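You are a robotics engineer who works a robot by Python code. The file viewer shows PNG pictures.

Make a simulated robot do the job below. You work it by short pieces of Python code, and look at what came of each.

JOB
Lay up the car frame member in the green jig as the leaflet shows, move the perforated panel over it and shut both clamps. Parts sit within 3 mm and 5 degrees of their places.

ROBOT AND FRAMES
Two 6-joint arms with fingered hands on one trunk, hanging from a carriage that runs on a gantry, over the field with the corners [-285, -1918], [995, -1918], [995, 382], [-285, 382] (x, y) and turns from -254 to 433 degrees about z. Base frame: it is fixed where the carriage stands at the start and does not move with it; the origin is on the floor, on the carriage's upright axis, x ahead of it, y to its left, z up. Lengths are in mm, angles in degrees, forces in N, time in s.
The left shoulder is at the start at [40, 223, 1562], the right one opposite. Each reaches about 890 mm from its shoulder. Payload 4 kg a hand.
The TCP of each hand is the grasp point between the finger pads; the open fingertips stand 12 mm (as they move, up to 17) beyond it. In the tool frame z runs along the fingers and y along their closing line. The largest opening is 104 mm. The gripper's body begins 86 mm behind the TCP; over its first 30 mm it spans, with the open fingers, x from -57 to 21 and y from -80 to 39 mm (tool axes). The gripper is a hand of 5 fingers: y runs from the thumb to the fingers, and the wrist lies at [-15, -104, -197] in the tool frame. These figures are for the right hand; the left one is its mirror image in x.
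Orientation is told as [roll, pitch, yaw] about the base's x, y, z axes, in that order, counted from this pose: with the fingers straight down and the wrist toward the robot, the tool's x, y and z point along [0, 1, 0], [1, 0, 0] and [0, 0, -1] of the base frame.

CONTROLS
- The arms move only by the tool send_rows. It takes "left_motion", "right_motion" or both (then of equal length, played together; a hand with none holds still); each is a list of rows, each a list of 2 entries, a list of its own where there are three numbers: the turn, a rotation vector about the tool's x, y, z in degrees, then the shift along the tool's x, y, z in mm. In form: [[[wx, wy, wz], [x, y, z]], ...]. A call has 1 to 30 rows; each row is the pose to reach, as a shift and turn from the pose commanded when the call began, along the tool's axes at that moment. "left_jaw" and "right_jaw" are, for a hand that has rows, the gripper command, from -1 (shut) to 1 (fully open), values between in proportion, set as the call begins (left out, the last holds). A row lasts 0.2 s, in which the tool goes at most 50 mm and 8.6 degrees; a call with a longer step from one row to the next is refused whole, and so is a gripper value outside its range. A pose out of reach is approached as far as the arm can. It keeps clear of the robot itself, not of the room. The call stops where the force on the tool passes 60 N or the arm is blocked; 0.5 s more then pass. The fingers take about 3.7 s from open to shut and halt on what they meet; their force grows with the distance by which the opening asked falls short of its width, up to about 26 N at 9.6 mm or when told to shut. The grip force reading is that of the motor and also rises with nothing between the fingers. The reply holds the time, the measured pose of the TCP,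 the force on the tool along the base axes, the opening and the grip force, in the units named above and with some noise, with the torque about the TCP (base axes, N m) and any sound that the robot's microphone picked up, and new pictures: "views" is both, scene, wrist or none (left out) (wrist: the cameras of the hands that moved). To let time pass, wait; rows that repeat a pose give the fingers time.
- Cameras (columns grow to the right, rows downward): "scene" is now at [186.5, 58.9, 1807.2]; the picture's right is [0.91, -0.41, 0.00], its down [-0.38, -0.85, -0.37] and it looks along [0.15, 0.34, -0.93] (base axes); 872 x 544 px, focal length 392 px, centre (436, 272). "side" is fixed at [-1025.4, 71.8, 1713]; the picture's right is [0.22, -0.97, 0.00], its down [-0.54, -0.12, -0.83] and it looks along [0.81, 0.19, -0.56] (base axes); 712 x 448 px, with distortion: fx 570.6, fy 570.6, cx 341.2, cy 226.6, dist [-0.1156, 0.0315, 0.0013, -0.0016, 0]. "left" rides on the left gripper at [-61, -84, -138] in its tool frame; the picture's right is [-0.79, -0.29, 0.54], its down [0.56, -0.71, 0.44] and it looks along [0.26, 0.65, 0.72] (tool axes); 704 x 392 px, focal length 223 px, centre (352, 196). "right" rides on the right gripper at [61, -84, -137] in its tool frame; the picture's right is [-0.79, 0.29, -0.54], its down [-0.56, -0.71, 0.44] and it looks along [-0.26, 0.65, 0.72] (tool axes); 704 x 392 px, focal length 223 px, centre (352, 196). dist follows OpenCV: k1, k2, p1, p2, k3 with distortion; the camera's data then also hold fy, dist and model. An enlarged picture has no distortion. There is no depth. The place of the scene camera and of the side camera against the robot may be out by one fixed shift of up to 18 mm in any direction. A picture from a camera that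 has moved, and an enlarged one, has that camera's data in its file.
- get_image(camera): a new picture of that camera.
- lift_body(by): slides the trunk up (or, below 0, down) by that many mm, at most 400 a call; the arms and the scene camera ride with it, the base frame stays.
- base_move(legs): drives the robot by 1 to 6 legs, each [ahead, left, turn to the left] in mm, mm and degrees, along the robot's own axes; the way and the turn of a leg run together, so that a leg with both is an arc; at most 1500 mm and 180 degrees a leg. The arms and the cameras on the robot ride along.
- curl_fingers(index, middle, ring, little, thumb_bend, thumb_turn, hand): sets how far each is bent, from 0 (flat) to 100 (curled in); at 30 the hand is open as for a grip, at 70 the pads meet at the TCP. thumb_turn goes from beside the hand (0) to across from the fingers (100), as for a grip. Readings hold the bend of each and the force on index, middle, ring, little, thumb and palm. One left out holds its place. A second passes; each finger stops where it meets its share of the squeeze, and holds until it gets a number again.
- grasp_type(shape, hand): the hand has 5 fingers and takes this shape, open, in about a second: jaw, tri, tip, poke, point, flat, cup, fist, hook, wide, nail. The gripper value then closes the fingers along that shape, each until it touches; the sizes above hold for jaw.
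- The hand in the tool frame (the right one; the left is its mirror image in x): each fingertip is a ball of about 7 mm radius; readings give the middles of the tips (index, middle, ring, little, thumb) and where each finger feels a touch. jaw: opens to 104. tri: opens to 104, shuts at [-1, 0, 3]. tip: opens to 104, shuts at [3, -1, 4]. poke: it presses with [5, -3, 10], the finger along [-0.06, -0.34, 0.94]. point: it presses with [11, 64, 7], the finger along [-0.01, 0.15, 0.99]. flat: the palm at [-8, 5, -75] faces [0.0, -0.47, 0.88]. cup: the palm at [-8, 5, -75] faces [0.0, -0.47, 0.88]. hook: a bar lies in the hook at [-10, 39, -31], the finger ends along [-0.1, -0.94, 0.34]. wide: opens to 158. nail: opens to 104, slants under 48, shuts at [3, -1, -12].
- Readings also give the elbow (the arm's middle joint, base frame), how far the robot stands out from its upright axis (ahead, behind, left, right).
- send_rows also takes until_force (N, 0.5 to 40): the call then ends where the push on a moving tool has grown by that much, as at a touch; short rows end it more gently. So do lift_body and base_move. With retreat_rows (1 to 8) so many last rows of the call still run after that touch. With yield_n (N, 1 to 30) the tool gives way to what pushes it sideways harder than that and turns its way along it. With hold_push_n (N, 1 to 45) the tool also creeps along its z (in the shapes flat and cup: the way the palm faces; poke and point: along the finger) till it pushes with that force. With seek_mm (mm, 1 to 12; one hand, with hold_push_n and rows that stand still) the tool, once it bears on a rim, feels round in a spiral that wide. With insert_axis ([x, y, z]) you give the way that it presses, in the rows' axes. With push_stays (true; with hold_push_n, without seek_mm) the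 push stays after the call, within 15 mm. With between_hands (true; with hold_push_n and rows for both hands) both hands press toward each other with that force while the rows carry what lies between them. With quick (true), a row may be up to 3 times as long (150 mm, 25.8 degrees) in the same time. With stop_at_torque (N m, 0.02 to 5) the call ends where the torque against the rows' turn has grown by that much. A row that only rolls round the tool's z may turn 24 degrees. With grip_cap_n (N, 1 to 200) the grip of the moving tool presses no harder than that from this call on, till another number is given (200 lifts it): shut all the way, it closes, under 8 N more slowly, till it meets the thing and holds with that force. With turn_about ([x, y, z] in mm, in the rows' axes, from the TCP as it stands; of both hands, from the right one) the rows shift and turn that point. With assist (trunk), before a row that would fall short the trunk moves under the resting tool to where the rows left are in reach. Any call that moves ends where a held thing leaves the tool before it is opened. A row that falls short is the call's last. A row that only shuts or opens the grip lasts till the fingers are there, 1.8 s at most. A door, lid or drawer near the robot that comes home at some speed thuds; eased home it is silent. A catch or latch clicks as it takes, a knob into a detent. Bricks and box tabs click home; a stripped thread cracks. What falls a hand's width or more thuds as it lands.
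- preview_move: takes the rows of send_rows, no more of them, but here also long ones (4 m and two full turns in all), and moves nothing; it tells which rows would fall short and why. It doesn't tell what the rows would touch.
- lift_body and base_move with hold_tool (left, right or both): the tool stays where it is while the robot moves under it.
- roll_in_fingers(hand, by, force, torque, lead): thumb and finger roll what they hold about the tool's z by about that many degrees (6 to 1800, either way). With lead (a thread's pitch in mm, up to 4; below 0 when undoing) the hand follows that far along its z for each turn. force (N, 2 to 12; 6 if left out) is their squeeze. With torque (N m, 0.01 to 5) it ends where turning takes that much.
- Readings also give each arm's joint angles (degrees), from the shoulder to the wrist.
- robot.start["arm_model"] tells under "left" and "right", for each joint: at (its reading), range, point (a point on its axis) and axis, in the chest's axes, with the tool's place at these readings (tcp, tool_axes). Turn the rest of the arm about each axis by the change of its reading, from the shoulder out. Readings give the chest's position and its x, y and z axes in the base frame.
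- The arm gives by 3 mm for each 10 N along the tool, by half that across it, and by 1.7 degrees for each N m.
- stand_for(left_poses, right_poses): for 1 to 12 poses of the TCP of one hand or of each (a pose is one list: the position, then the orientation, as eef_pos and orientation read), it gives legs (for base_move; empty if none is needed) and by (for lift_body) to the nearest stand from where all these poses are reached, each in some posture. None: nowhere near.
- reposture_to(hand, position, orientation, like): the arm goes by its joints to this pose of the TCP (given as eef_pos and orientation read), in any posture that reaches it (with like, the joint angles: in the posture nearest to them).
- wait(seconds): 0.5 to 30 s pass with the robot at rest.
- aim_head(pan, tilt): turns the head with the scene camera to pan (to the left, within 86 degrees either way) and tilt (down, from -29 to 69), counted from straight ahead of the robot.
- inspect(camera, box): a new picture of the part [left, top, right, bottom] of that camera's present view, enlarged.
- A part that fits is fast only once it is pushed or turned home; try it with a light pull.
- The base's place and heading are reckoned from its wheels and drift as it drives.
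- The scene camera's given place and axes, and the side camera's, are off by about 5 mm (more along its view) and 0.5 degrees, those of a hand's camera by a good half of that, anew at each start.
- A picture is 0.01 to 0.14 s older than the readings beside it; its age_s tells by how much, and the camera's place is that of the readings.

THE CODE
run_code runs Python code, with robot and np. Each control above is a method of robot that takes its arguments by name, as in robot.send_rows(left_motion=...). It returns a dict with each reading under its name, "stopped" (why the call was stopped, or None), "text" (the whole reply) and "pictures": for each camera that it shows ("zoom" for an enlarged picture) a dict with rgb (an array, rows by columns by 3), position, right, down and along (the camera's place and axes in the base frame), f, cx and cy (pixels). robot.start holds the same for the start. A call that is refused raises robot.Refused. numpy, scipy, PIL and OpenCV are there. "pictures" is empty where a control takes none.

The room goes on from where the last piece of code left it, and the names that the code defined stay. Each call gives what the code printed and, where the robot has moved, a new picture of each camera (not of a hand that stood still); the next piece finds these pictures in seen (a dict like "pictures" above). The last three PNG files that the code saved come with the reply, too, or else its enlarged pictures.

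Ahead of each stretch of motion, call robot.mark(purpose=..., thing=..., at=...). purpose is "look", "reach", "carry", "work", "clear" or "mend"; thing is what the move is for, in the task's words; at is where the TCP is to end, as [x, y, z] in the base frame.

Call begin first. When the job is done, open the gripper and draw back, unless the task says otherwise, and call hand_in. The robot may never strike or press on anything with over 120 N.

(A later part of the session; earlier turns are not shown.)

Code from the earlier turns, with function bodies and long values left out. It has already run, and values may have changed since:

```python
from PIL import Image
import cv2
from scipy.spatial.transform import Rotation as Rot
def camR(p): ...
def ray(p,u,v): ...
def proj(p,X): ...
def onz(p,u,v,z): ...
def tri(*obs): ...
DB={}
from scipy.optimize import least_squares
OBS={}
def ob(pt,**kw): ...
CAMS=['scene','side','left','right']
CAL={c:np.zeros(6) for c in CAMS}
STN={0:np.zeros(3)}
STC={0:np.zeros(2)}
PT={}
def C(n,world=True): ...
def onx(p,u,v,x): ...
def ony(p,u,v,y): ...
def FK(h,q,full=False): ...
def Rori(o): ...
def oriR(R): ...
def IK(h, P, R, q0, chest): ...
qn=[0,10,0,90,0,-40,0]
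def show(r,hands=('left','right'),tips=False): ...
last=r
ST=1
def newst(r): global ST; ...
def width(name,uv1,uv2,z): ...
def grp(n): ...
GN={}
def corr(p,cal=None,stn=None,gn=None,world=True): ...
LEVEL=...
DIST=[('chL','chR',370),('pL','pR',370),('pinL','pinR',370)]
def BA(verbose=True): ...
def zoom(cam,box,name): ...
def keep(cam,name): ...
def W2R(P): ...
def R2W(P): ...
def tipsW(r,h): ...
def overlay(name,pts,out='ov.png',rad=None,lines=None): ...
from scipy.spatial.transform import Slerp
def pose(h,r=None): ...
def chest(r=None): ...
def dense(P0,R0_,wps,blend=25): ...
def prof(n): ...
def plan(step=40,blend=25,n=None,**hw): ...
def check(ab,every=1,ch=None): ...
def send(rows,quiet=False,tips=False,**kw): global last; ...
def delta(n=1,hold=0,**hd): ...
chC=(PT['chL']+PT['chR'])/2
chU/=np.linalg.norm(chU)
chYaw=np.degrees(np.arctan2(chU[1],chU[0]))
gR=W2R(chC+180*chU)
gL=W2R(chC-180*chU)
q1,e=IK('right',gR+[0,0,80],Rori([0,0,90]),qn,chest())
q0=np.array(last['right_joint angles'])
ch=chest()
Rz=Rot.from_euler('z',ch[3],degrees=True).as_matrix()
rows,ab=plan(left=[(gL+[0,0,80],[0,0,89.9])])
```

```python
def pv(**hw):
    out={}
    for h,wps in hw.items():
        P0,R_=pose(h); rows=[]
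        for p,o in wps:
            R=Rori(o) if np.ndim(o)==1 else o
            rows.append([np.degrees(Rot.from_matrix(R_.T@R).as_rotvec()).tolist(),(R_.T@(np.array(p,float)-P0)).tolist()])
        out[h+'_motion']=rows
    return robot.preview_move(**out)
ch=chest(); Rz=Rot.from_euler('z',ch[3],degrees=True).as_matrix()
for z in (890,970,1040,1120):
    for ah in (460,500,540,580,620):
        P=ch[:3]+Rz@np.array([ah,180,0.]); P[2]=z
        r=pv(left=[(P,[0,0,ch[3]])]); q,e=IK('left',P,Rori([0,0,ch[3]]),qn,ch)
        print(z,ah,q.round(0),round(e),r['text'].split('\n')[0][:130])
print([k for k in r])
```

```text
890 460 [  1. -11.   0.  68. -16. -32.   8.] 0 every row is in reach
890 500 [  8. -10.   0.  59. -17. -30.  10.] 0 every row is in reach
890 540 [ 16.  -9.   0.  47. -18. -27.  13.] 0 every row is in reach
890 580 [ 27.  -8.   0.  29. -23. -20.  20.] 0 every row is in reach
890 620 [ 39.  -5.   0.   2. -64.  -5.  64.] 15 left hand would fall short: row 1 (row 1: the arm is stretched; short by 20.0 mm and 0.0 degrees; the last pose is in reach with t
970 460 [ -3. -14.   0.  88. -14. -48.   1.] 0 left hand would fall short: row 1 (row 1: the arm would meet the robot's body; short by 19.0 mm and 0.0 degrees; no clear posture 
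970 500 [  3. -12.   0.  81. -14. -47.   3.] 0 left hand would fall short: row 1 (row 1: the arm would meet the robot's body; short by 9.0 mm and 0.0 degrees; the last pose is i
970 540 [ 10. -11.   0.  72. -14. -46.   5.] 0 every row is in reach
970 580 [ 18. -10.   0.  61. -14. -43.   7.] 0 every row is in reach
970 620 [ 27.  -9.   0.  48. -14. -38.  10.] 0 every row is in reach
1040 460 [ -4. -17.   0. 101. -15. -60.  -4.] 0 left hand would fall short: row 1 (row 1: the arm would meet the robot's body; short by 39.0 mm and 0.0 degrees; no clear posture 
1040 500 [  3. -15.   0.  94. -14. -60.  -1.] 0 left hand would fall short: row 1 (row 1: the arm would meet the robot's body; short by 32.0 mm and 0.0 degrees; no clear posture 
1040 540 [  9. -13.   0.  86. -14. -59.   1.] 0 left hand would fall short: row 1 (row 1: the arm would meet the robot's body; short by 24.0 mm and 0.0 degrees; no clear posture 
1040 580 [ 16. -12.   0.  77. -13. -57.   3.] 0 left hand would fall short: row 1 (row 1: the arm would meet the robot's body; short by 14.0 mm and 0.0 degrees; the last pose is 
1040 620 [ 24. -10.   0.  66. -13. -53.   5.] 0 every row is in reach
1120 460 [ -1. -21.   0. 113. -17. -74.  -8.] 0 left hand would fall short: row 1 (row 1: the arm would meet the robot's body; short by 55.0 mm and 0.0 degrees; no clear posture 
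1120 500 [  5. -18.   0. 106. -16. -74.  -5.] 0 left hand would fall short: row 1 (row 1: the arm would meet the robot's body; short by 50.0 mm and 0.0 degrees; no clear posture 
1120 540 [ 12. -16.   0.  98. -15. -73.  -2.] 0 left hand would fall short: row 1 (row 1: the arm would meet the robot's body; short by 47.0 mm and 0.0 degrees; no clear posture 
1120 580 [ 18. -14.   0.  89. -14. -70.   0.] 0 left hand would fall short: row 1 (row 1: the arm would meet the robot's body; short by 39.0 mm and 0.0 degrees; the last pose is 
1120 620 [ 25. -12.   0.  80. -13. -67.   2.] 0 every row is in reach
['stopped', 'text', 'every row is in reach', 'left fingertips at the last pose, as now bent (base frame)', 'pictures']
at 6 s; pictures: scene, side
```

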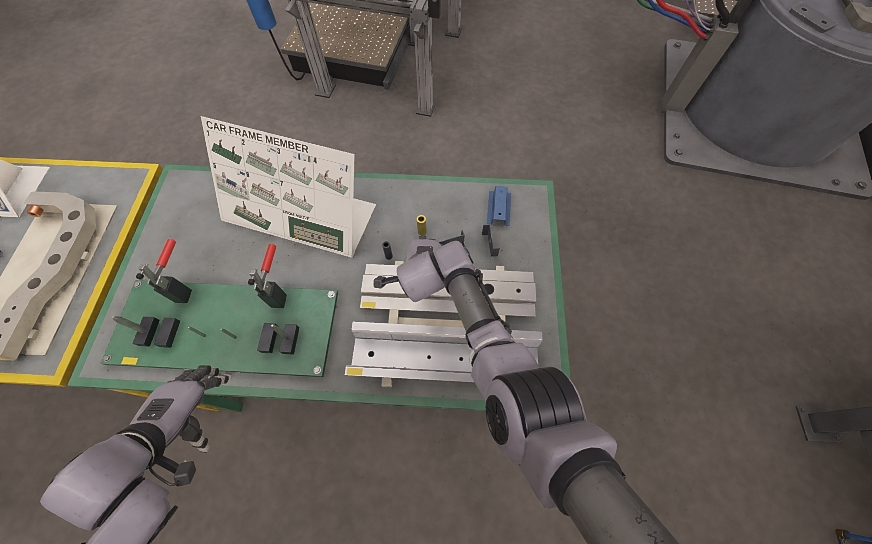

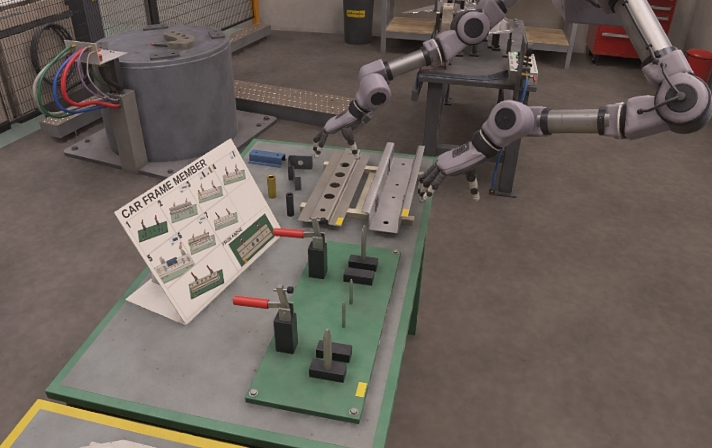

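```python
for lat in (180,160,115):
  print('lat',lat)
  for dz in (-620,-590,-560,-520,-480,-440,-400):
    o=[]
    for ah in (600,620,640,660,680,700):
        P=ch[:3]+Rz@np.array([ah,lat,dz*1.])
        r=pv(left=[(P,[0,0,ch[3]])]); q,e=IK('left',P,Rori([0,0,ch[3]]),qn,ch)
        t=r['text']; o.append(f"{ah}:{'ok ' if t.startswith('every') else ('BODY' if 'body' in t[:120] else ('STR' if 'stretched' in t else t[40:90]))}({q[0]:.0f},{q[1]:.0f},{q[3]:.0f})")
    print(dz,*o)
```

```text
lat 180
-620 600:ok (24,-9,45) 620:: the arm would meet the other arm; short by 12.0 (30,-8,36) 640:: the arm would meet the other arm; short by 26.0 (38,-8,21) 660:: the arm would meet the other arm; short by 38.0 (45,-7,6) 680:: the arm would meet the other arm; short by 44.0 (45,-7,6) 700:STR(46,-7,6)
-590 600:ok (22,-10,55) 620:ok (26,-9,48) 640:: the arm would meet the other arm; short by 13.0 (32,-9,39) 660:: the arm would meet the other arm; short by 19.0 (39,-8,26) 680:: the arm would meet the other arm; short by 18.0 (48,-7,7) 700:STR(48,-7,7)
-560 600:ok (21,-10,63) 620:ok (25,-10,57) 640:ok (29,-9,50) 660:ok (34,-9,41) 680:ok (41,-8,28) 700:STR(51,-8,7)
-520 600:ok (20,-11,72) 620:ok (24,-10,66) 640:ok (28,-10,60) 660:ok (32,-9,53) 680:ok (37,-9,44) 700:ok (43,-8,32)
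-480 600:BODY(20,-12,79) 620:ok (24,-11,74) 640:ok (27,-11,68) 660:ok (31,-10,62) 680:ok (36,-9,54) 700:ok (41,-9,45)
-440 600:BODY(21,-13,85) 620:ok (25,-12,80) 640:ok (28,-11,74) 660:ok (32,-11,68) 680:ok (36,-10,62) 700:ok (40,-9,54)
-400 600:BODY(23,-14,90) 620:ok (26,-13,85) 640:ok (30,-12,79) 660:ok (33,-11,74) 680:ok (37,-11,67) 700:ok (41,-10,60)
lat 160
-620 600:: the arm would meet the other arm; short by 10.0 (25,-11,44) 620:: the arm would meet the other arm; short by 24.0 (30,-10,34) 640:: the arm would meet the other arm; short by 40.0 (39,-9,18) 660:: the arm would meet the other arm; short by 55.0 (45,-8,5) 680:: the arm would meet the other arm; short by 68.0 (45,-8,4) 700:: the arm would meet the other arm; short by 76.0 (46,-8,4)
-590 600:ok (22,-11,54) 620:: the arm would meet the other arm; short by 13.0 (27,-11,47) 640:: the arm would meet the other arm; short by 26.0 (32,-10,38) 660:: the arm would meet the other arm; short by 38.0 (40,-10,23) 680:: the arm would meet the other arm; short by 44.0 (48,-9,6) 700:: the arm would meet the other arm; short by 45.0 (48,-9,6)
-560 600:BODY(21,-12,62) 620:ok (25,-12,56) 640:ok (29,-11,48) 660:ok (35,-10,39) 680:ok (42,-10,26) 700:STR(51,-9,6)
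-520 600:BODY(20,-13,71) 620:ok (24,-13,65) 640:ok (28,-12,59) 660:ok (32,-11,52) 680:ok (37,-11,43) 700:ok (44,-10,30)
-480 600:BODY(20,-15,78) 620:BODY(24,-14,73) 640:ok (28,-13,67) 660:ok (32,-12,60) 680:ok (36,-11,53) 700:ok (41,-11,44)
-440 600:BODY(21,-16,84) 620:BODY(25,-15,79) 640:ok (28,-14,73) 660:ok (32,-13,67) 680:ok (36,-12,61) 700:ok (40,-11,53)
-400 600:BODY(23,-17,89) 620:BODY(26,-16,84) 640:ok (30,-15,78) 660:ok (33,-14,73) 680:ok (37,-13,66) 700:ok (41,-12,59)
lat 115
-620 600:BODY(26,-14,39) 620:BODY(32,-14,28) 640:BODY(44,-12,2) 660:: the arm would meet the other arm; short by 86.0 (45,-11,2) 680:: the arm would meet the other arm; short by 96.0 (45,-11,2) 700:: the arm would meet the other arm; short by 108.0(45,-10,2)
-590 600:BODY(23,-16,50) 620:BODY(28,-15,42) 640:BODY(34,-14,32) 660:: the arm would meet the other arm; short by 64.0 (44,-13,12) 680:: the arm would meet the other arm; short by 78.0 (48,-12,3) 700:: the arm would meet the other arm; short by 83.0 (48,-11,3)
-560 600:BODY(21,-17,59) 620:BODY(26,-16,52) 640:BODY(31,-15,44) 660:BODY(36,-14,34) 680:: the arm would meet the other arm; short by 65.0 (45,-13,16) 700:: the arm would meet the other arm; short by 70.0 (51,-12,4)
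-520 600:BODY(21,-18,68) 620:BODY(24,-17,62) 640:BODY(29,-16,55) 660:BODY(33,-15,48) 680:BODY(39,-15,38) 700:ok (46,-14,24)
-480 600:BODY(21,-20,75) 620:BODY(24,-19,69) 640:BODY(28,-18,64) 660:BODY(32,-17,57) 680:BODY(37,-16,49) 700:ok (42,-15,40)
-440 600:BODY(22,-21,81) 620:BODY(25,-20,76) 640:BODY(29,-19,70) 660:BODY(33,-18,64) 680:BODY(37,-17,57) 700:ok (41,-16,49)
-400 600:BODY(23,-23,85) 620:BODY(27,-21,81) 640:BODY(30,-20,75) 660:BODY(34,-19,69) 680:BODY(37,-18,63) 700:BODY(42,-17,56)
at 6 s; pictures: scene, side
```

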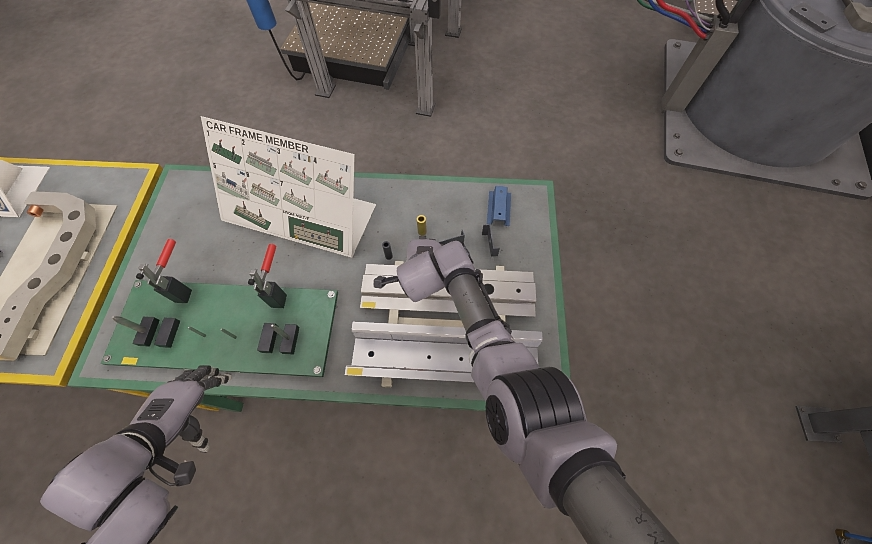

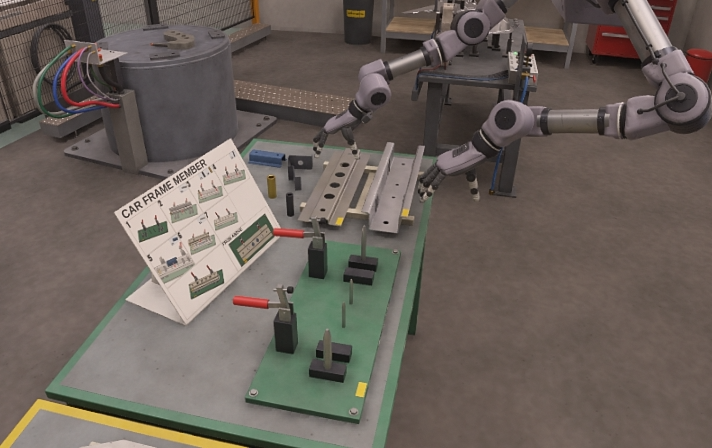

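```python
def drive(x,y,hd=89.85,quiet=False,**kw):
    global last
    c=chest(); th=np.radians(hd-c[3]); a=np.radians(c[3])
    d=np.array([[np.cos(a),np.sin(a)],[-np.sin(a),np.cos(a)]])@(np.array([x,y])-c[:2])
    if abs(th)>1e-4: d=np.linalg.solve(np.array([[np.sin(th),-(1-np.cos(th))],[1-np.cos(th),np.sin(th)]])/th,d)
    last=robot.base_move(legs=[[float(d[0]),float(d[1]),float(np.degrees(th))]],**kw); newst(last)
    if not quiet: show(last)
robot.mark(purpose='reach',thing='frame member channel',at=gR.tolist())
drive(518,-398)
last=robot.reposture_to(hand='right',position=[float(gR[0]),float(gR[1]),1041.],orientation=[0,0,89.85],like=[28,-10,0,60,-13,-48,8]); show(last,['right'])
robot.mark(purpose='reach',thing='frame member channel',at=gL.tolist())
rows,ab=plan(left=[([gL[0],gL[1],1041],[0,0,89.85])]); check(ab,3); t=robot.preview_move(**rows)['text']; print(t)
if t.startswith('every'): send(rows)
```

```text
t 8.0 stopped None base [521.1, -399.5, 90.0] chest [520.1, -400.0, 1561.6]
  left pos [128.3, -101.8, 1081.8] ori [0.0, -0.1, 90.0] F [-0.4, -0.2, 0.7] M [-0.03, -0.01, -0.03] w 103.8 g 0.1
    ff [0.0, 0.0, 0.0, 0.1, 0.1, 0.0] bend [30.0, 30.0, 30.0, 30.0, 30.0, 98.0] q [-43.5, 44.6, 0.0, 125.2, 9.9, -42.4, 36.8]
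  right pos [478.8, 221.4, 982.0] ori [-0.1, 0.0, 90.1] F [-0.7, 0.2, 0.3] M [-0.01, 0.03, 0.03] w 103.8 g 0.1
    ff [0.0, 0.1, 0.1, 0.1, 0.0, 0.0] bend [30.0, 30.0, 30.0, 30.0, 30.0, 98.0] q [40.4, -17.7, 0.0, 27.1, 147.9, 35.0, -151.7]
t 12.2 stopped None base [518.4, -399.6, 90.0] chest [518.8, -401.4, 1562.7]
  right pos [696.7, 246.0, 1038.9] ori [0.1, -0.3, 89.9] F [0.2, -0.7, -0.4] M [0.02, 0.0, 0.01] w 103.9 g 0.0
    ff [0.0, 0.0, 0.1, 0.1, 0.0, 0.1] bend [30.0, 30.0, 30.0, 30.0, 30.0, 98.0] q [28.9, -9.8, 0.0, 57.5, -12.7, -49.8, 7.1]
left 0 [ 136.  -89. 1080.] [-38.  39.   0. 125.  12. -47.  29.] 0.0
left 3 [ 193.    5. 1069.] [-14.  14.   0. 116.  10. -64.   6.] 0.0
left 6 [ 253.  106. 1058.] [  4.  -1.   0.  98.  -1. -65.  -0.] 0.0
left 9 [ 314.  207. 1046.] [ 21.  -8.   0.  71.  -9. -56.   3.] 0.0
left 11 [ 338.  247. 1041.] [ 30. -10.   0.  57. -12. -50.   7.] 0.0
every row is in reach
left fingertips at the last pose, as now bent (base frame): [[348.0, 306.0, 1038.0], [327.0, 307.0, 1037.0], [306.0, 307.0, 1041.0], [282.0, 303.0, 1059.0], [337.0, 189.0, 1039.0]]
t 15.1 stopped None base [518.4, -399.6, 90.0] chest [518.8, -401.5, 1562.7]
  left pos [335.4, 246.2, 1040.2] ori [0.0, 0.0, 90.0] F [0.3, -0.8, -0.2] M [0.01, 0.02, 0.01] w 103.8 g 0.1
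    ff [0.0, 0.0, 0.0, 0.1, 0.0, 0.0] bend [30.0, 30.0, 30.0, 30.0, 30.0, 98.0] q [29.2, -9.2, 0.0, 57.4, -11.8, -50.2, 6.4]
  * left joints allow a turn about the tool's z of [60.0, -70.0]
at 15 s; pictures: scene, right, left, side
```

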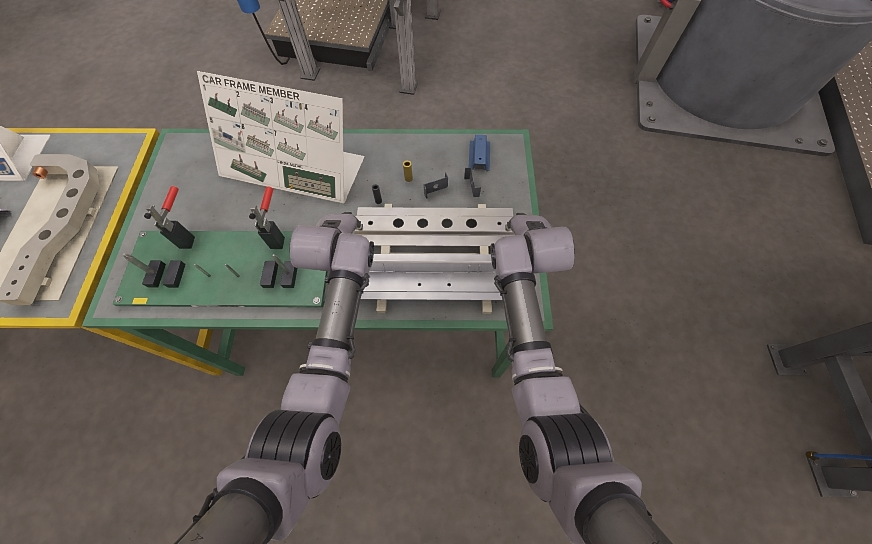

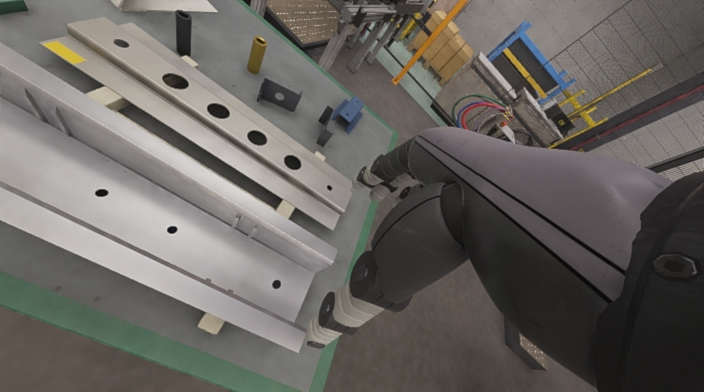

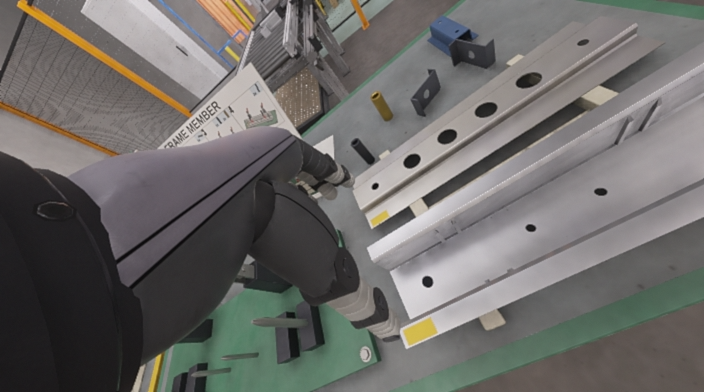

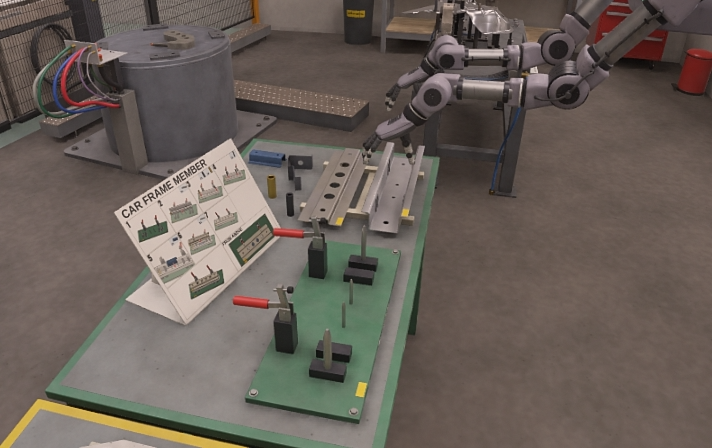

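```python
def zoomq(cam,box,name):
    r=robot.inspect(camera=cam,box=[float(b) for b in box]); p=r['pictures']['zoom']; p['cam']=cam; p['st']=ST; p['g']=grp(name); DB[name]=p; return p
def snap(cam,name):
    p=robot.get_image(camera=cam)['pictures'][cam]; p['cam']=cam; p['st']=ST; p['g']=grp(name); DB[name]=p; return p
def zoomat(g,P,name,k=6,save=True):
    p=DB[g]; H,W=p['rgb'].shape[:2]; u,v=proj(C(g),P)[0]; w,h=W/k/2,H/k/2
    u=np.clip(u,w,W-w); v=np.clip(v,h,H-h)
    return (zoom if save else zoomq)(p['cam'],[u-w,v-h,u+w,v+h],g+'_'+name)
def rectify(name,P,half,res=0.1):
    n=int(2*half/res); xs=P[0]-half+(np.arange(n)+.5)*res; ys=P[1]+half-(np.arange(n)+.5)*res
    X,Y=np.meshgrid(xs,ys); uv=proj(C(name),np.stack([X.ravel(),Y.ravel(),np.full(X.size,P[2])],1)).astype(np.float32)-0.5
    return cv2.remap(DB[name]['rgb'],uv[:,0].reshape(n,n),uv[:,1].reshape(n,n),cv2.INTER_LINEAR),xs,ys
def findhole(g,P,rad,name,k=5,search=10):
    zoomat(g,P,name,k,save=False); nm=g+'_'+name
    im,xs,ys=rectify(nm,P,rad+search,0.1); gr=cv2.GaussianBlur(im.mean(2).astype(np.float32),(0,0),1.5)
    R=int(rad*10); yy,xx=np.mgrid[-R-20:R+21,-R-20:R+21]; T=(np.hypot(xx,yy)>R).astype(np.float32)
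    m=cv2.matchTemplate(gr,T,cv2.TM_CCOEFF_NORMED); _,sc_,_,loc=cv2.minMaxLoc(m); c=np.array(loc,float)+R+20
    ang=np.linspace(0,2*np.pi,60,endpoint=False); rr=np.arange(R-16,R+17,0.5); E=[]
    for a in ang:
        pr=cv2.remap(gr,(c[0]+rr*np.cos(a)).astype(np.float32)[None],(c[1]+rr*np.sin(a)).astype(np.float32)[None],cv2.INTER_LINEAR)[0]
        hi=pr[-6:].mean(); lo=pr.min(); i=np.where(pr<lo+0.62*(hi-lo))[0]
        if len(i) and hi-lo>15: E.append(c+rr[i[-1]]*np.array([np.cos(a),np.sin(a)]))
    E=np.array(E); s=least_squares(lambda x:np.hypot(*(E-x[:2]).T)-x[2],np.r_[c,R],loss='cauchy',f_scale=1.5)
    X=np.array([xs[0]+s.x[0]*.1,ys[0]-s.x[1]*.1,P[2]])
    im=np.ascontiguousarray(im); cv2.circle(im,(int(s.x[0]),int(s.x[1])),int(s.x[2]),(255,0,0),1)
    return X,tuple(proj(C(nm),X)[0]),s.x[2]*.2,sc_,cv2.resize(im,(200,200))
def mosaic(T,name='m.png',w=5):
    T=list(T)
    while len(T)%w: T.append(np.zeros_like(T[0]))
    Image.fromarray(np.vstack([np.hstack(T[i:i+w]) for i in range(0,len(T),w)])).save(name)
RAD=dict(chL=8.4,chm1=5.5,chm2=5.5,chR=6.5,pL=8.4,pR=6.5,p1=16)
def holes(spec,add=True):
    T=[]
    for g,ns in spec.items():
        for n in ns:
            X,uv,d,sc_,t=findhole(g,PT[n],RAD[n],n); T.append(t); print(g,n,(X-PT[n])[:2].round(2),'dia',round(d,1),'score',round(sc_,2))
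            if add and sc_>0.6: OBS.setdefault(n,{})[g+'_'+n]=uv
    mosaic(T)
keep('scene','s2');keep('left','l2');keep('right','r2')
holes({'s2':['chm1','chm2','pL','pR'],'l2':['chL','chm1','chm2','pL','pR'],'r2':['chm1','chm2','chR','pL','pR']})
zoom('scene',[415,155,495,205],'s2_bulk')
zoom('left',[400,10,520,120],'l2_bulk')
```

```text
s2 chm1 [ 0.65 -0.1 ] dia 10.6 score 0.95
s2 chm2 [0.72 0.05] dia 10.6 score 0.96
s2 pL [ 0.64 -0.02] dia 16.5 score 0.97
s2 pR [ 0.49 -0.33] dia 12.6 score 0.96
l2 chL [ 0.14 -0.19] dia 16.4 score 0.97
l2 chm1 [-0.04  0.15] dia 10.7 score 0.97
l2 chm2 [-0.19  0.5 ] dia 10.7 score 0.96
l2 pL [-0.47 -0.35] dia 16.5 score 0.96
l2 pR [-1.6  -0.04] dia 12.7 score 0.97
r2 chm1 [0.65 0.29] dia 10.7 score 0.97
r2 chm2 [0.85 0.37] dia 10.7 score 0.97
r2 chR [0.97 0.07] dia 12.6 score 0.95
r2 pL [0.57 0.81] dia 16.7 score 0.96
r2 pR [1.19 0.67] dia 12.7 score 0.96
at 15 s; pictures: m.png, s2_bulk.png, l2_bulk.png
```

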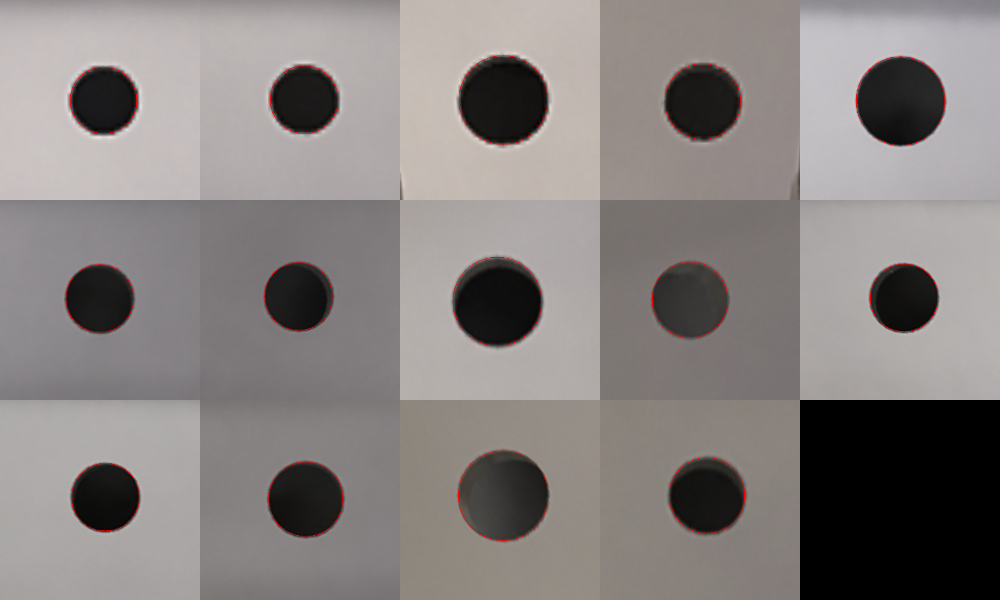

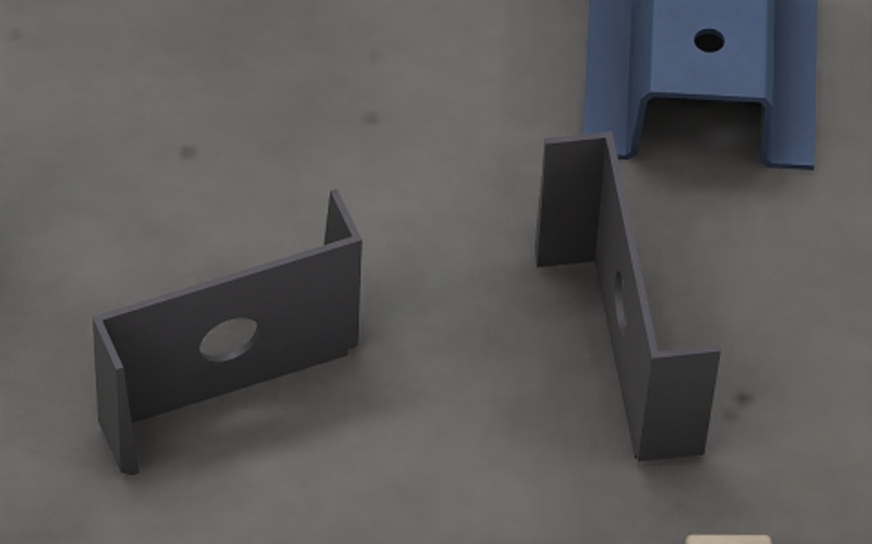

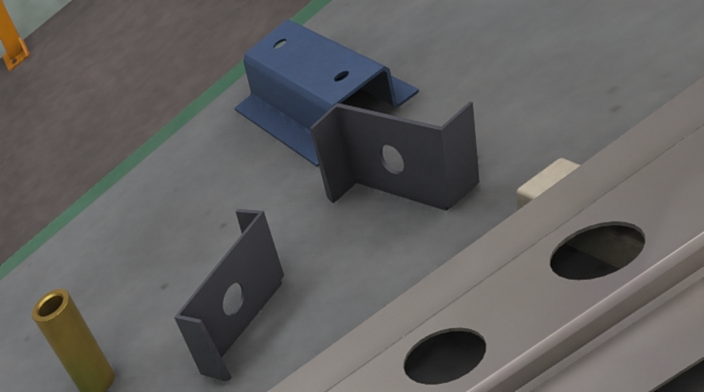

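```python
ob('A_t1',s2_bulk=(120,368),l2_bulk=(199,320),s0_small=(378,420))
ob('A_c1',s2_bulk=(94,318),l2_bulk=(176,317),s0_small=(353,400))
ob('A_c2',s2_bulk=(362,238),l2_bulk=(263,211),s0_small=(446,322))
ob('A_t2',s2_bulk=(334,191),l2_bulk=(237,210),s0_small=(421,305))
ob('B_t2',s2_bulk=(544,140),l2_bulk=(311,126),s0_small=(497,249),s1_small=(606,272))
ob('B_c2',s2_bulk=(611,132),l2_bulk=(338,103),s0_small=(521,235),s1_small=(639,270))
ob('B_c1',s2_bulk=(652,357),l2_bulk=(442,129),s0_small=(594,331),s1_small=(661,402))
ob('B_t1',s2_bulk=(720,349),l2_bulk=(471,102),s0_small=(619,314),s1_small=(697,400))
ob('blueB',l2_bulk=(280,44));ob('blueF',l2_bulk=(341.5,76),s2_bulk=(709,40));ob('gold',l2_bulk=(51,305.5))
s=BA(False)
for n in PT: print(n,PT[n].round(1))
robot.mark(purpose='reach',thing='frame member channel',at=gR.tolist())
try:
    last=robot.grasp_type(shape='wide',hand='both')
except robot.Refused as e:
    print(e); last=robot.grasp_type(shape='wide',hand='left'); last=robot.grasp_type(shape='wide',hand='right')
show(last,tips=True)
last=robot.lift_body(by=-112); show(last,tips=True)
snap('side','d3'); zoomat('d3',R2W(pose('left')[0]),'hand',5); overlay('d3_hand',tipsW(last,'left'),'d3_hand.png',7)
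```

```text
cost 81.8 {'scene': array([ 0.15, -0.31, -0.12,  9.7 , -0.29, -5.8 ]), 'side': array([  0.36,   0.24,   0.02,   1.42, -12.75,  -4.43]), 'left': array([-0.19,  0.17, -0.16, -1.11, -0.06, -0.83]), 'right': array([ 0.05, -0.19, -0.07,  1.15,  2.42,  2.62])} {1: array([-1.92, -1.54, -0.01]), 2: array([-2.66, -1.67, -0.04])}
chL [330.8 245.5 844.2]
chm1 [475.7 245.2 844.3]
chm2 [555.7 245.1 844.3]
chR [700.8 244.8 844.3]
chFL [285.7 181.3 899.3]
chBL [286.  309.8 898.7]
chFR [746.5 181.2 899. ]
chBR [746.  308.8 899.1]
pL [331.2 430.5 860.4]
p1 [411.2 430.5 860.3]
pR [701.2 430.  860.3]
pFL [286.  366.7 844.1]
pBL [286.6 494.8 843.9]
pFR [745.8 366.2 843.8]
tabFR [807.6 151.9 822.9]
pinR [121.  271.  963.4]
pinm2 [-23.9 271.4 909.3]
pinm1 [-104.2  271.8  909.4]
boltFR [202.1 199.7 843. ]
boltBR [202.3 401.7 842.9]
gold [432.  619.1 892. ]
blueB [662.  753.6 852.8]
blueF [656.7 673.8 852.8]
blkR_FL [106.3 235.4 861.7]
blkR_BL [106.5 307.  860.9]
blkR_BR [136.  306.8 860.1]
pinL [-249.1  272.1  963.4]
boltFL [-329.7  201.6  842.8]
boltBL [-329.3  403.5  842.9]
black [342.7 532.6 892.1]
A_t1 [488.8 541.  873.9]
A_c1 [481.6 559.3 871.9]
A_c2 [555.1 586.2 872.5]
A_t2 [547.4 602.9 872.2]
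B_t2 [606.1 618.8 874.7]
B_c2 [624.9 622.5 873.4]
B_c1 [633.7 544.9 873.5]
B_t1 [652.3 548.5 872.6]
no such shape or hand
t 16.9 stopped None base [518.4, -399.6, 90.0] chest [518.8, -401.4, 1562.7]
  left pos [335.5, 246.2, 1040.2] ori [0.0, -0.1, 90.0] F [-1.3, -0.5, -0.4] M [0.0, 0.0, 0.03] w 155.0 g 0.0
    ff [0.0, 0.0, 0.0, 0.1, 0.1, 0.0] bend [12.0, 14.0, 10.0, 0.0, 0.0, 96.0] q [29.2, -9.2, 0.0, 57.5, -11.8, -50.1, 6.4]
    tips [[-14.3, 84.3, -16.7], [10.8, 85.7, -15.3], [33.8, 86.2, -20.5], [59.5, 77.9, -39.9], [0.5, -83.9, -13.9]]
  right pos [697.6, 246.5, 1040.6] ori [0.1, -0.3, 89.9] F [-0.4, 0.5, -0.2] M [-0.02, -0.01, 0.0] w 153.4 g 0.0
    ff [0.0, 0.0, 0.1, 0.1, 0.1, 0.0] bend [13.0, 14.0, 14.0, 0.0, 0.0, 96.0] q [29.0, -9.9, 0.0, 57.5, -12.8, -49.8, 7.1]
    tips [[13.5, 83.6, -14.9], [-10.1, 85.0, -14.9], [-33.9, 81.6, -16.4], [-59.9, 76.6, -36.9], [-0.2, -84.2, -14.3]]
t 18.9 stopped None base [518.4, -399.6, 90.0] chest [519.8, -400.5, 1449.9]
  left pos [334.9, 246.7, 928.9] ori [-0.1, -0.1, 90.0] F [-0.7, 0.1, 0.1] M [-0.02, 0.03, -0.01] w 155.0 g 0.1
    ff [0.1, 0.0, 0.0, 0.1, 0.0, 0.0] bend [12.0, 14.0, 10.0, 0.0, 0.0, 96.0] q [29.1, -9.2, 0.0, 57.6, -11.8, -50.1, 6.4]
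    tips [[-14.3, 84.3, -16.7], [10.8, 85.7, -15.3], [33.8, 86.2, -20.5], [59.5, 77.9, -39.9], [0.5, -83.9, -13.9]]
  right pos [697.1, 246.2, 929.4] ori [0.1, -0.2, 89.9] F [-0.1, 0.9, -0.9] M [0.01, -0.02, 0.0] w 154.6 g 0.0
    ff [0.1, 0.0, 0.0, 0.0, 0.1, 0.0] bend [11.0, 14.0, 10.0, 0.0, 0.0, 96.0] q [29.0, -9.9, 0.0, 57.5, -12.8, -49.9, 7.1]
    tips [[13.8, 84.9, -16.7], [-10.1, 86.0, -16.3], [-34.2, 86.7, -18.5], [-60.3, 77.0, -38.8], [-0.2, -84.2, -14.3]]
at 19 s; pictures: scene, right, left, side, d3_hand.png
```

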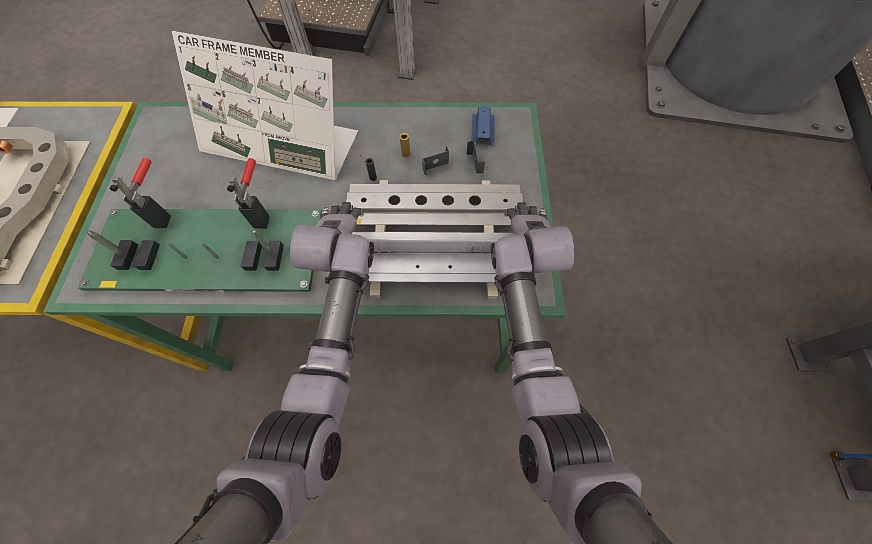

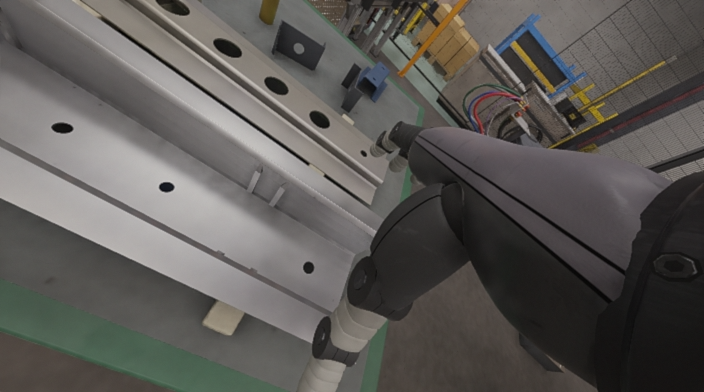

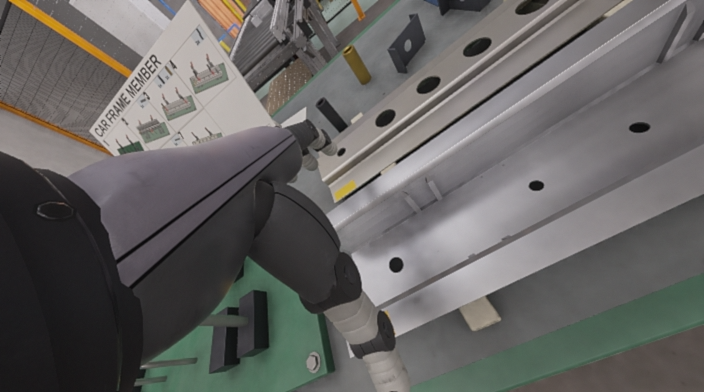

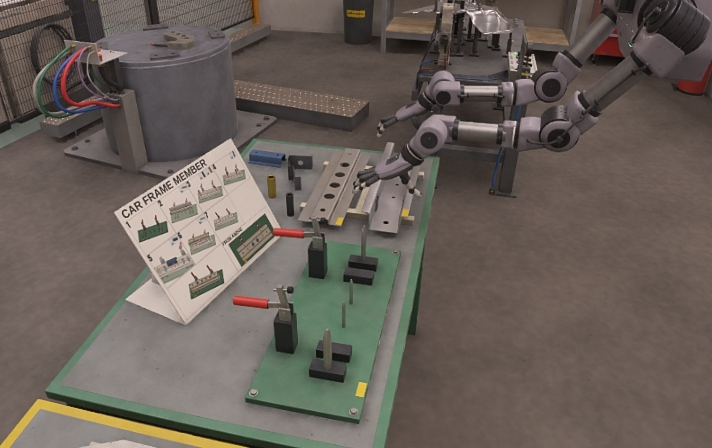

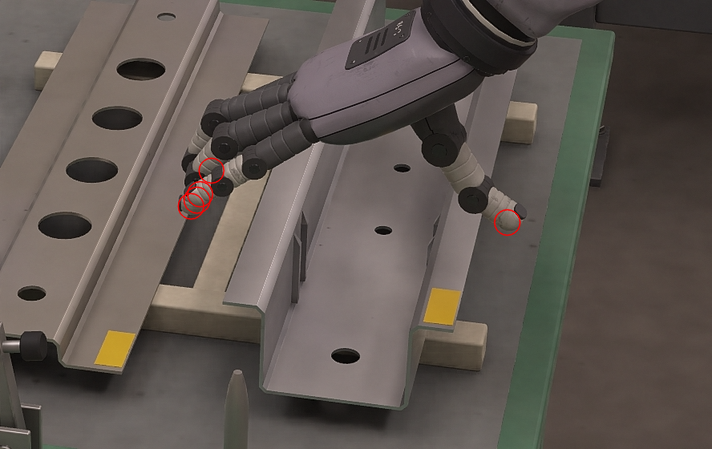

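```python
P,R=pose('left'); Pw=R2W(P)
for nm,uv,dx in [('th MCP',(437,150),-12),('th IP',(472,200),-10),('th tip',(507,222),0),('little PIP',(254,168),-62),('little DIP',(224,186),-65),('ring PIP',(222,146),-40),('ring DIP',(196,172),-41)]:
    print(nm,onx(C('d3_hand'),*uv,Pw[0]+dx)-Pw)
P1=np.array([105.5-1.9,77.5-1.5,1082.4])
for nm,uv,dx in [('th MCP',(406,266),-10),('th IP',(422,333),-8),('th tip',(431,371),2),('little PIP',(227,312),-60),('little DIP',(200,346),-62),('ring PIP',(186,299),-41),('ring DIP',(167,348),-41)]:
    print(nm,onx(C('d1_hand'),*uv,P1[0]+dx)-P1)
keep('scene','s3');keep('left','l3');keep('right','r3')
holes({'s3':['chm1','chm2','pL','pR'],'l3':['chL','chm1','chm2'],'r3':['chm1','chm2','chR','pR']})
s=BA(['chL','chR','pinL','pinR'])
```

```text
th MCP [-12.   -44.11  59.84]
th IP [-10.   -64.8   30.43]
th tip [ -0.   -84.    13.43]
little PIP [-62.    46.78  64.62]
little DIP [-65.    62.1   53.41]
ring PIP [-40.    68.3   63.41]
ring DIP [-41.    82.05  46.26]
th MCP [-10.   -40.6   57.36]
th IP [ -8.   -51.76  23.85]
th tip [  2.   -58.62  -0.65]
little PIP [-60.    32.69  52.47]
little DIP [-62.    42.58  35.44]
ring PIP [-41.    51.6   46.14]
ring DIP [-41.    57.84  20.54]
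s3 chm1 [ 0.12 -0.11] dia 10.6 score 0.96
s3 chm2 [ 0.16 -0.14] dia 10.6 score 0.96
s3 pL [ 0.16 -0.08] dia 16.6 score 0.97
s3 pR [ 0.16 -0.42] dia 12.7 score 0.96
l3 chL [-2.29 -0.7 ] dia 16.4 score 0.96
l3 chm1 [-3.22 -0.85] dia 10.7 score 0.96
l3 chm2 [-3.97 -0.88] dia 10.7 score 0.95
r3 chm1 [-0.91  0.56] dia 10.8 score 0.97
r3 chm2 [-0.66  0.54] dia 10.8 score 0.97
r3 chR [-0.15  0.51] dia 12.6 score 0.96
r3 pR [-0.02  1.3 ] dia 12.8 score 0.95
chL [330.4 245.5 844.1] {'s0_Lends': 0.2, 'l0_chanL': 0.2, 'd0_ends': 0.3, 's1_jigR': 0.4, 'l1_jig': 0.3, 'l2_chL': 0.3, 'l3_chL': 0.1}
chR [700.4 245.2 844.2] {'s0_Rends': 0.0, 'r0_chanR': 0.3, 'd0_far': 0.1, 'l0': 0.4, 'r2_chR': 0.2, 'r3_chR': 0.1}
pinR [120.6 270.7 963.4] {'s0_jig': 0.6, 'd0_clampR': 0.0, 's1_jigR': 0.2, 'l1_jig': 1.2}
pinL [-249.5  271.3  963.4] {'s1_jigL': 0.2, 'd0_clampL': 0.1}
cost 90.5 {'scene': array([ 0.15, -0.36, -0.19,  9.85, -0.21, -5.82]), 'side': array([  0.34,   0.18,  -0.04,   2.88, -12.77,  -5.13]), 'left': array([-0.24,  0.16, -0.21, -1.04, -0.15, -1.43]), 'right': array([ 0.11, -0.24, -0.1 ,  0.59,  2.64,  2.77])} {1: array([-2.21, -1.3 , -0.01]), 2: array([-2.13, -1.23, -0.03])}
at 19 s; pictures: m.png
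```

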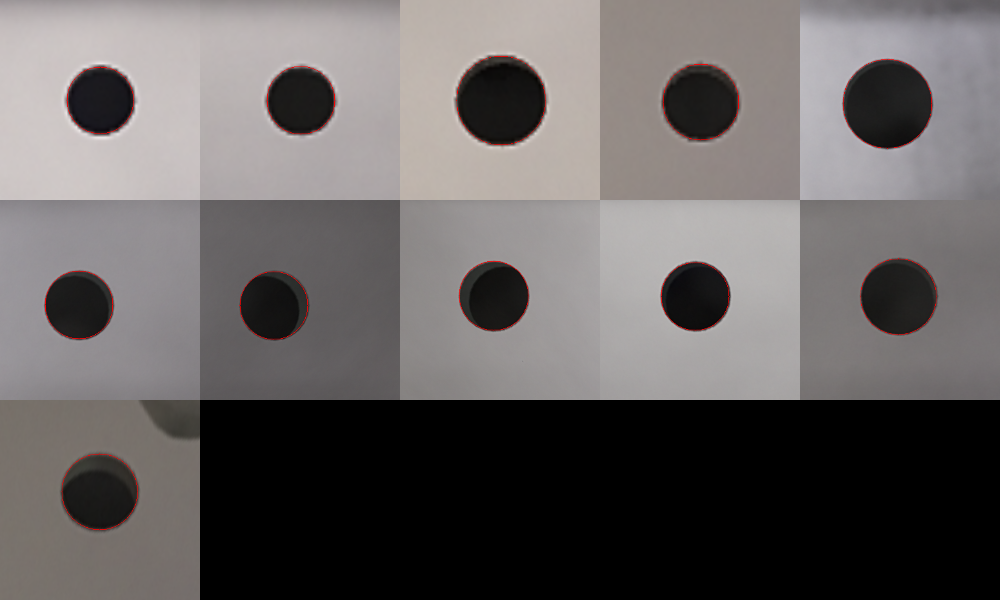

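```python
def sideview(name,x,yc,zc,half=110,res=0.25,out='sv.png',pts=()):
    n=int(2*half/res); m=int(n*0.62); ys=yc+half-(np.arange(n)+.5)*res; zs=zc+m*res/2-(np.arange(m)+.5)*res
    Y,Z=np.meshgrid(ys,zs); uv=proj(C(name),np.stack([np.full(Y.size,x),Y.ravel(),Z.ravel()],1)).astype(np.float32)-0.5
    im=cv2.remap(DB[name]['rgb'],uv[:,0].reshape(m,n),uv[:,1].reshape(m,n),cv2.INTER_CUBIC); im=np.clip(im*1.6,0,255).astype(np.uint8)
    for P in pts:
        Q=onx(C(name),*proj(C(name),P)[0],x); cv2.circle(im,(int((ys[0]-Q[1])/res),int((zs[0]-Q[2])/res)),int(7/res),(255,0,0),1)
    Image.fromarray(im).save(out)
Pr=R2W(pose('right')[0]); zoomat('d3',Pr+[0,0,30],'rh',6,save=False)
sideview('d3_rh',Pr[0]-14,Pr[1],Pr[2]+50,out='sv1.png',pts=tipsW(last,'right')[[0,4]])
zoomat('d3',Pw+[0,0,30],'lh',6,save=False)
sideview('d3_lh',Pw[0]-20,Pw[1],Pw[2]+50,out='sv2.png')
```

```text
at 19 s; pictures: sv1.png, sv2.png
```

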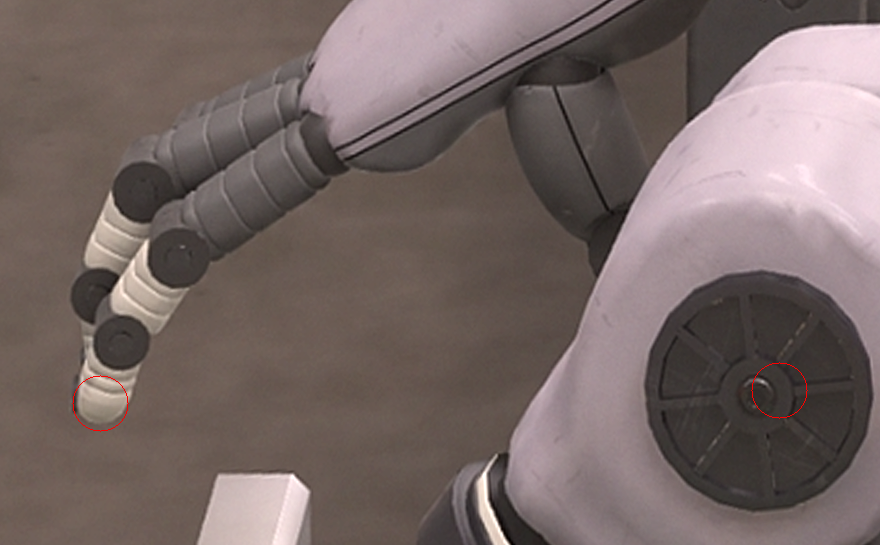

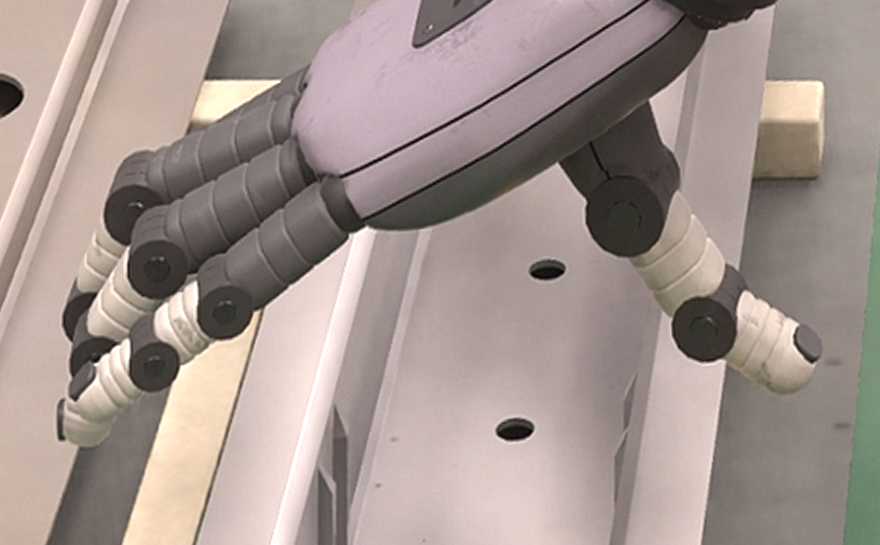

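```python
for h in ('left','right'):
    last=robot.curl_fingers(hand=h,index=2,middle=5,ring=2,thumb_bend=25,thumb_turn=98)
show(last,tips=True)
snap('side','d4')
Pr=R2W(pose('right')[0]); zoomat('d4',Pr+[0,0,30],'rh',6,save=False)
sideview('d4_rh',Pr[0]-14,Pr[1],Pr[2]+50,out='sv1.png',pts=tipsW(last,'right')[[0,1]])
Pw=R2W(pose('left')[0]); zoomat('d4',Pw+[0,0,30],'lh',6,save=False)
sideview('d4_lh',Pw[0],Pw[1],Pw[2]+50,out='sv2.png',pts=tipsW(last,'left')[[2,4]])
```

```text
t 21.5 stopped None base [518.4, -399.6, 90.0] chest [519.8, -400.6, 1449.9]
  left pos [334.8, 246.7, 929.2] ori [0.0, -0.1, 90.0] F [-0.2, -0.8, 0.1] M [-0.01, -0.01, -0.01] w 144.6 g 0.0
    ff [0.0, 0.0, 0.0, 0.0, 0.0, 0.1] bend [2.0, 5.0, 3.0, 0.0, 27.0, 95.0] q [29.1, -9.2, 0.0, 57.6, -11.8, -50.2, 6.3]
    tips [[-15.4, 93.2, -22.2], [10.2, 98.6, -13.0], [35.4, 94.4, -21.9], [59.5, 77.9, -39.9], [-2.7, -64.2, -0.2]]
  right pos [697.4, 246.0, 928.9] ori [0.1, -0.3, 89.9] F [0.2, -0.2, -0.6] M [0.02, 0.0, 0.01] w 145.1 g 0.0
    ff [0.0, 0.0, 0.0, 0.1, 0.0, 0.0] bend [2.0, 13.0, 3.0, 0.0, 27.0, 95.0] q [29.0, -9.9, 0.0, 57.5, -12.8, -49.8, 7.1]
    tips [[14.5, 94.3, -21.3], [-10.4, 89.0, -7.8], [-35.8, 94.3, -22.2], [-60.3, 77.0, -38.8], [3.7, -64.6, 0.5]]
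  * left_mean force [0.01, -0.07, 0.03]
  * right_mean force [-0.02, 0.02, 0.03]
at 21 s; pictures: scene, right, left, side, sv1.png, sv2.png
```

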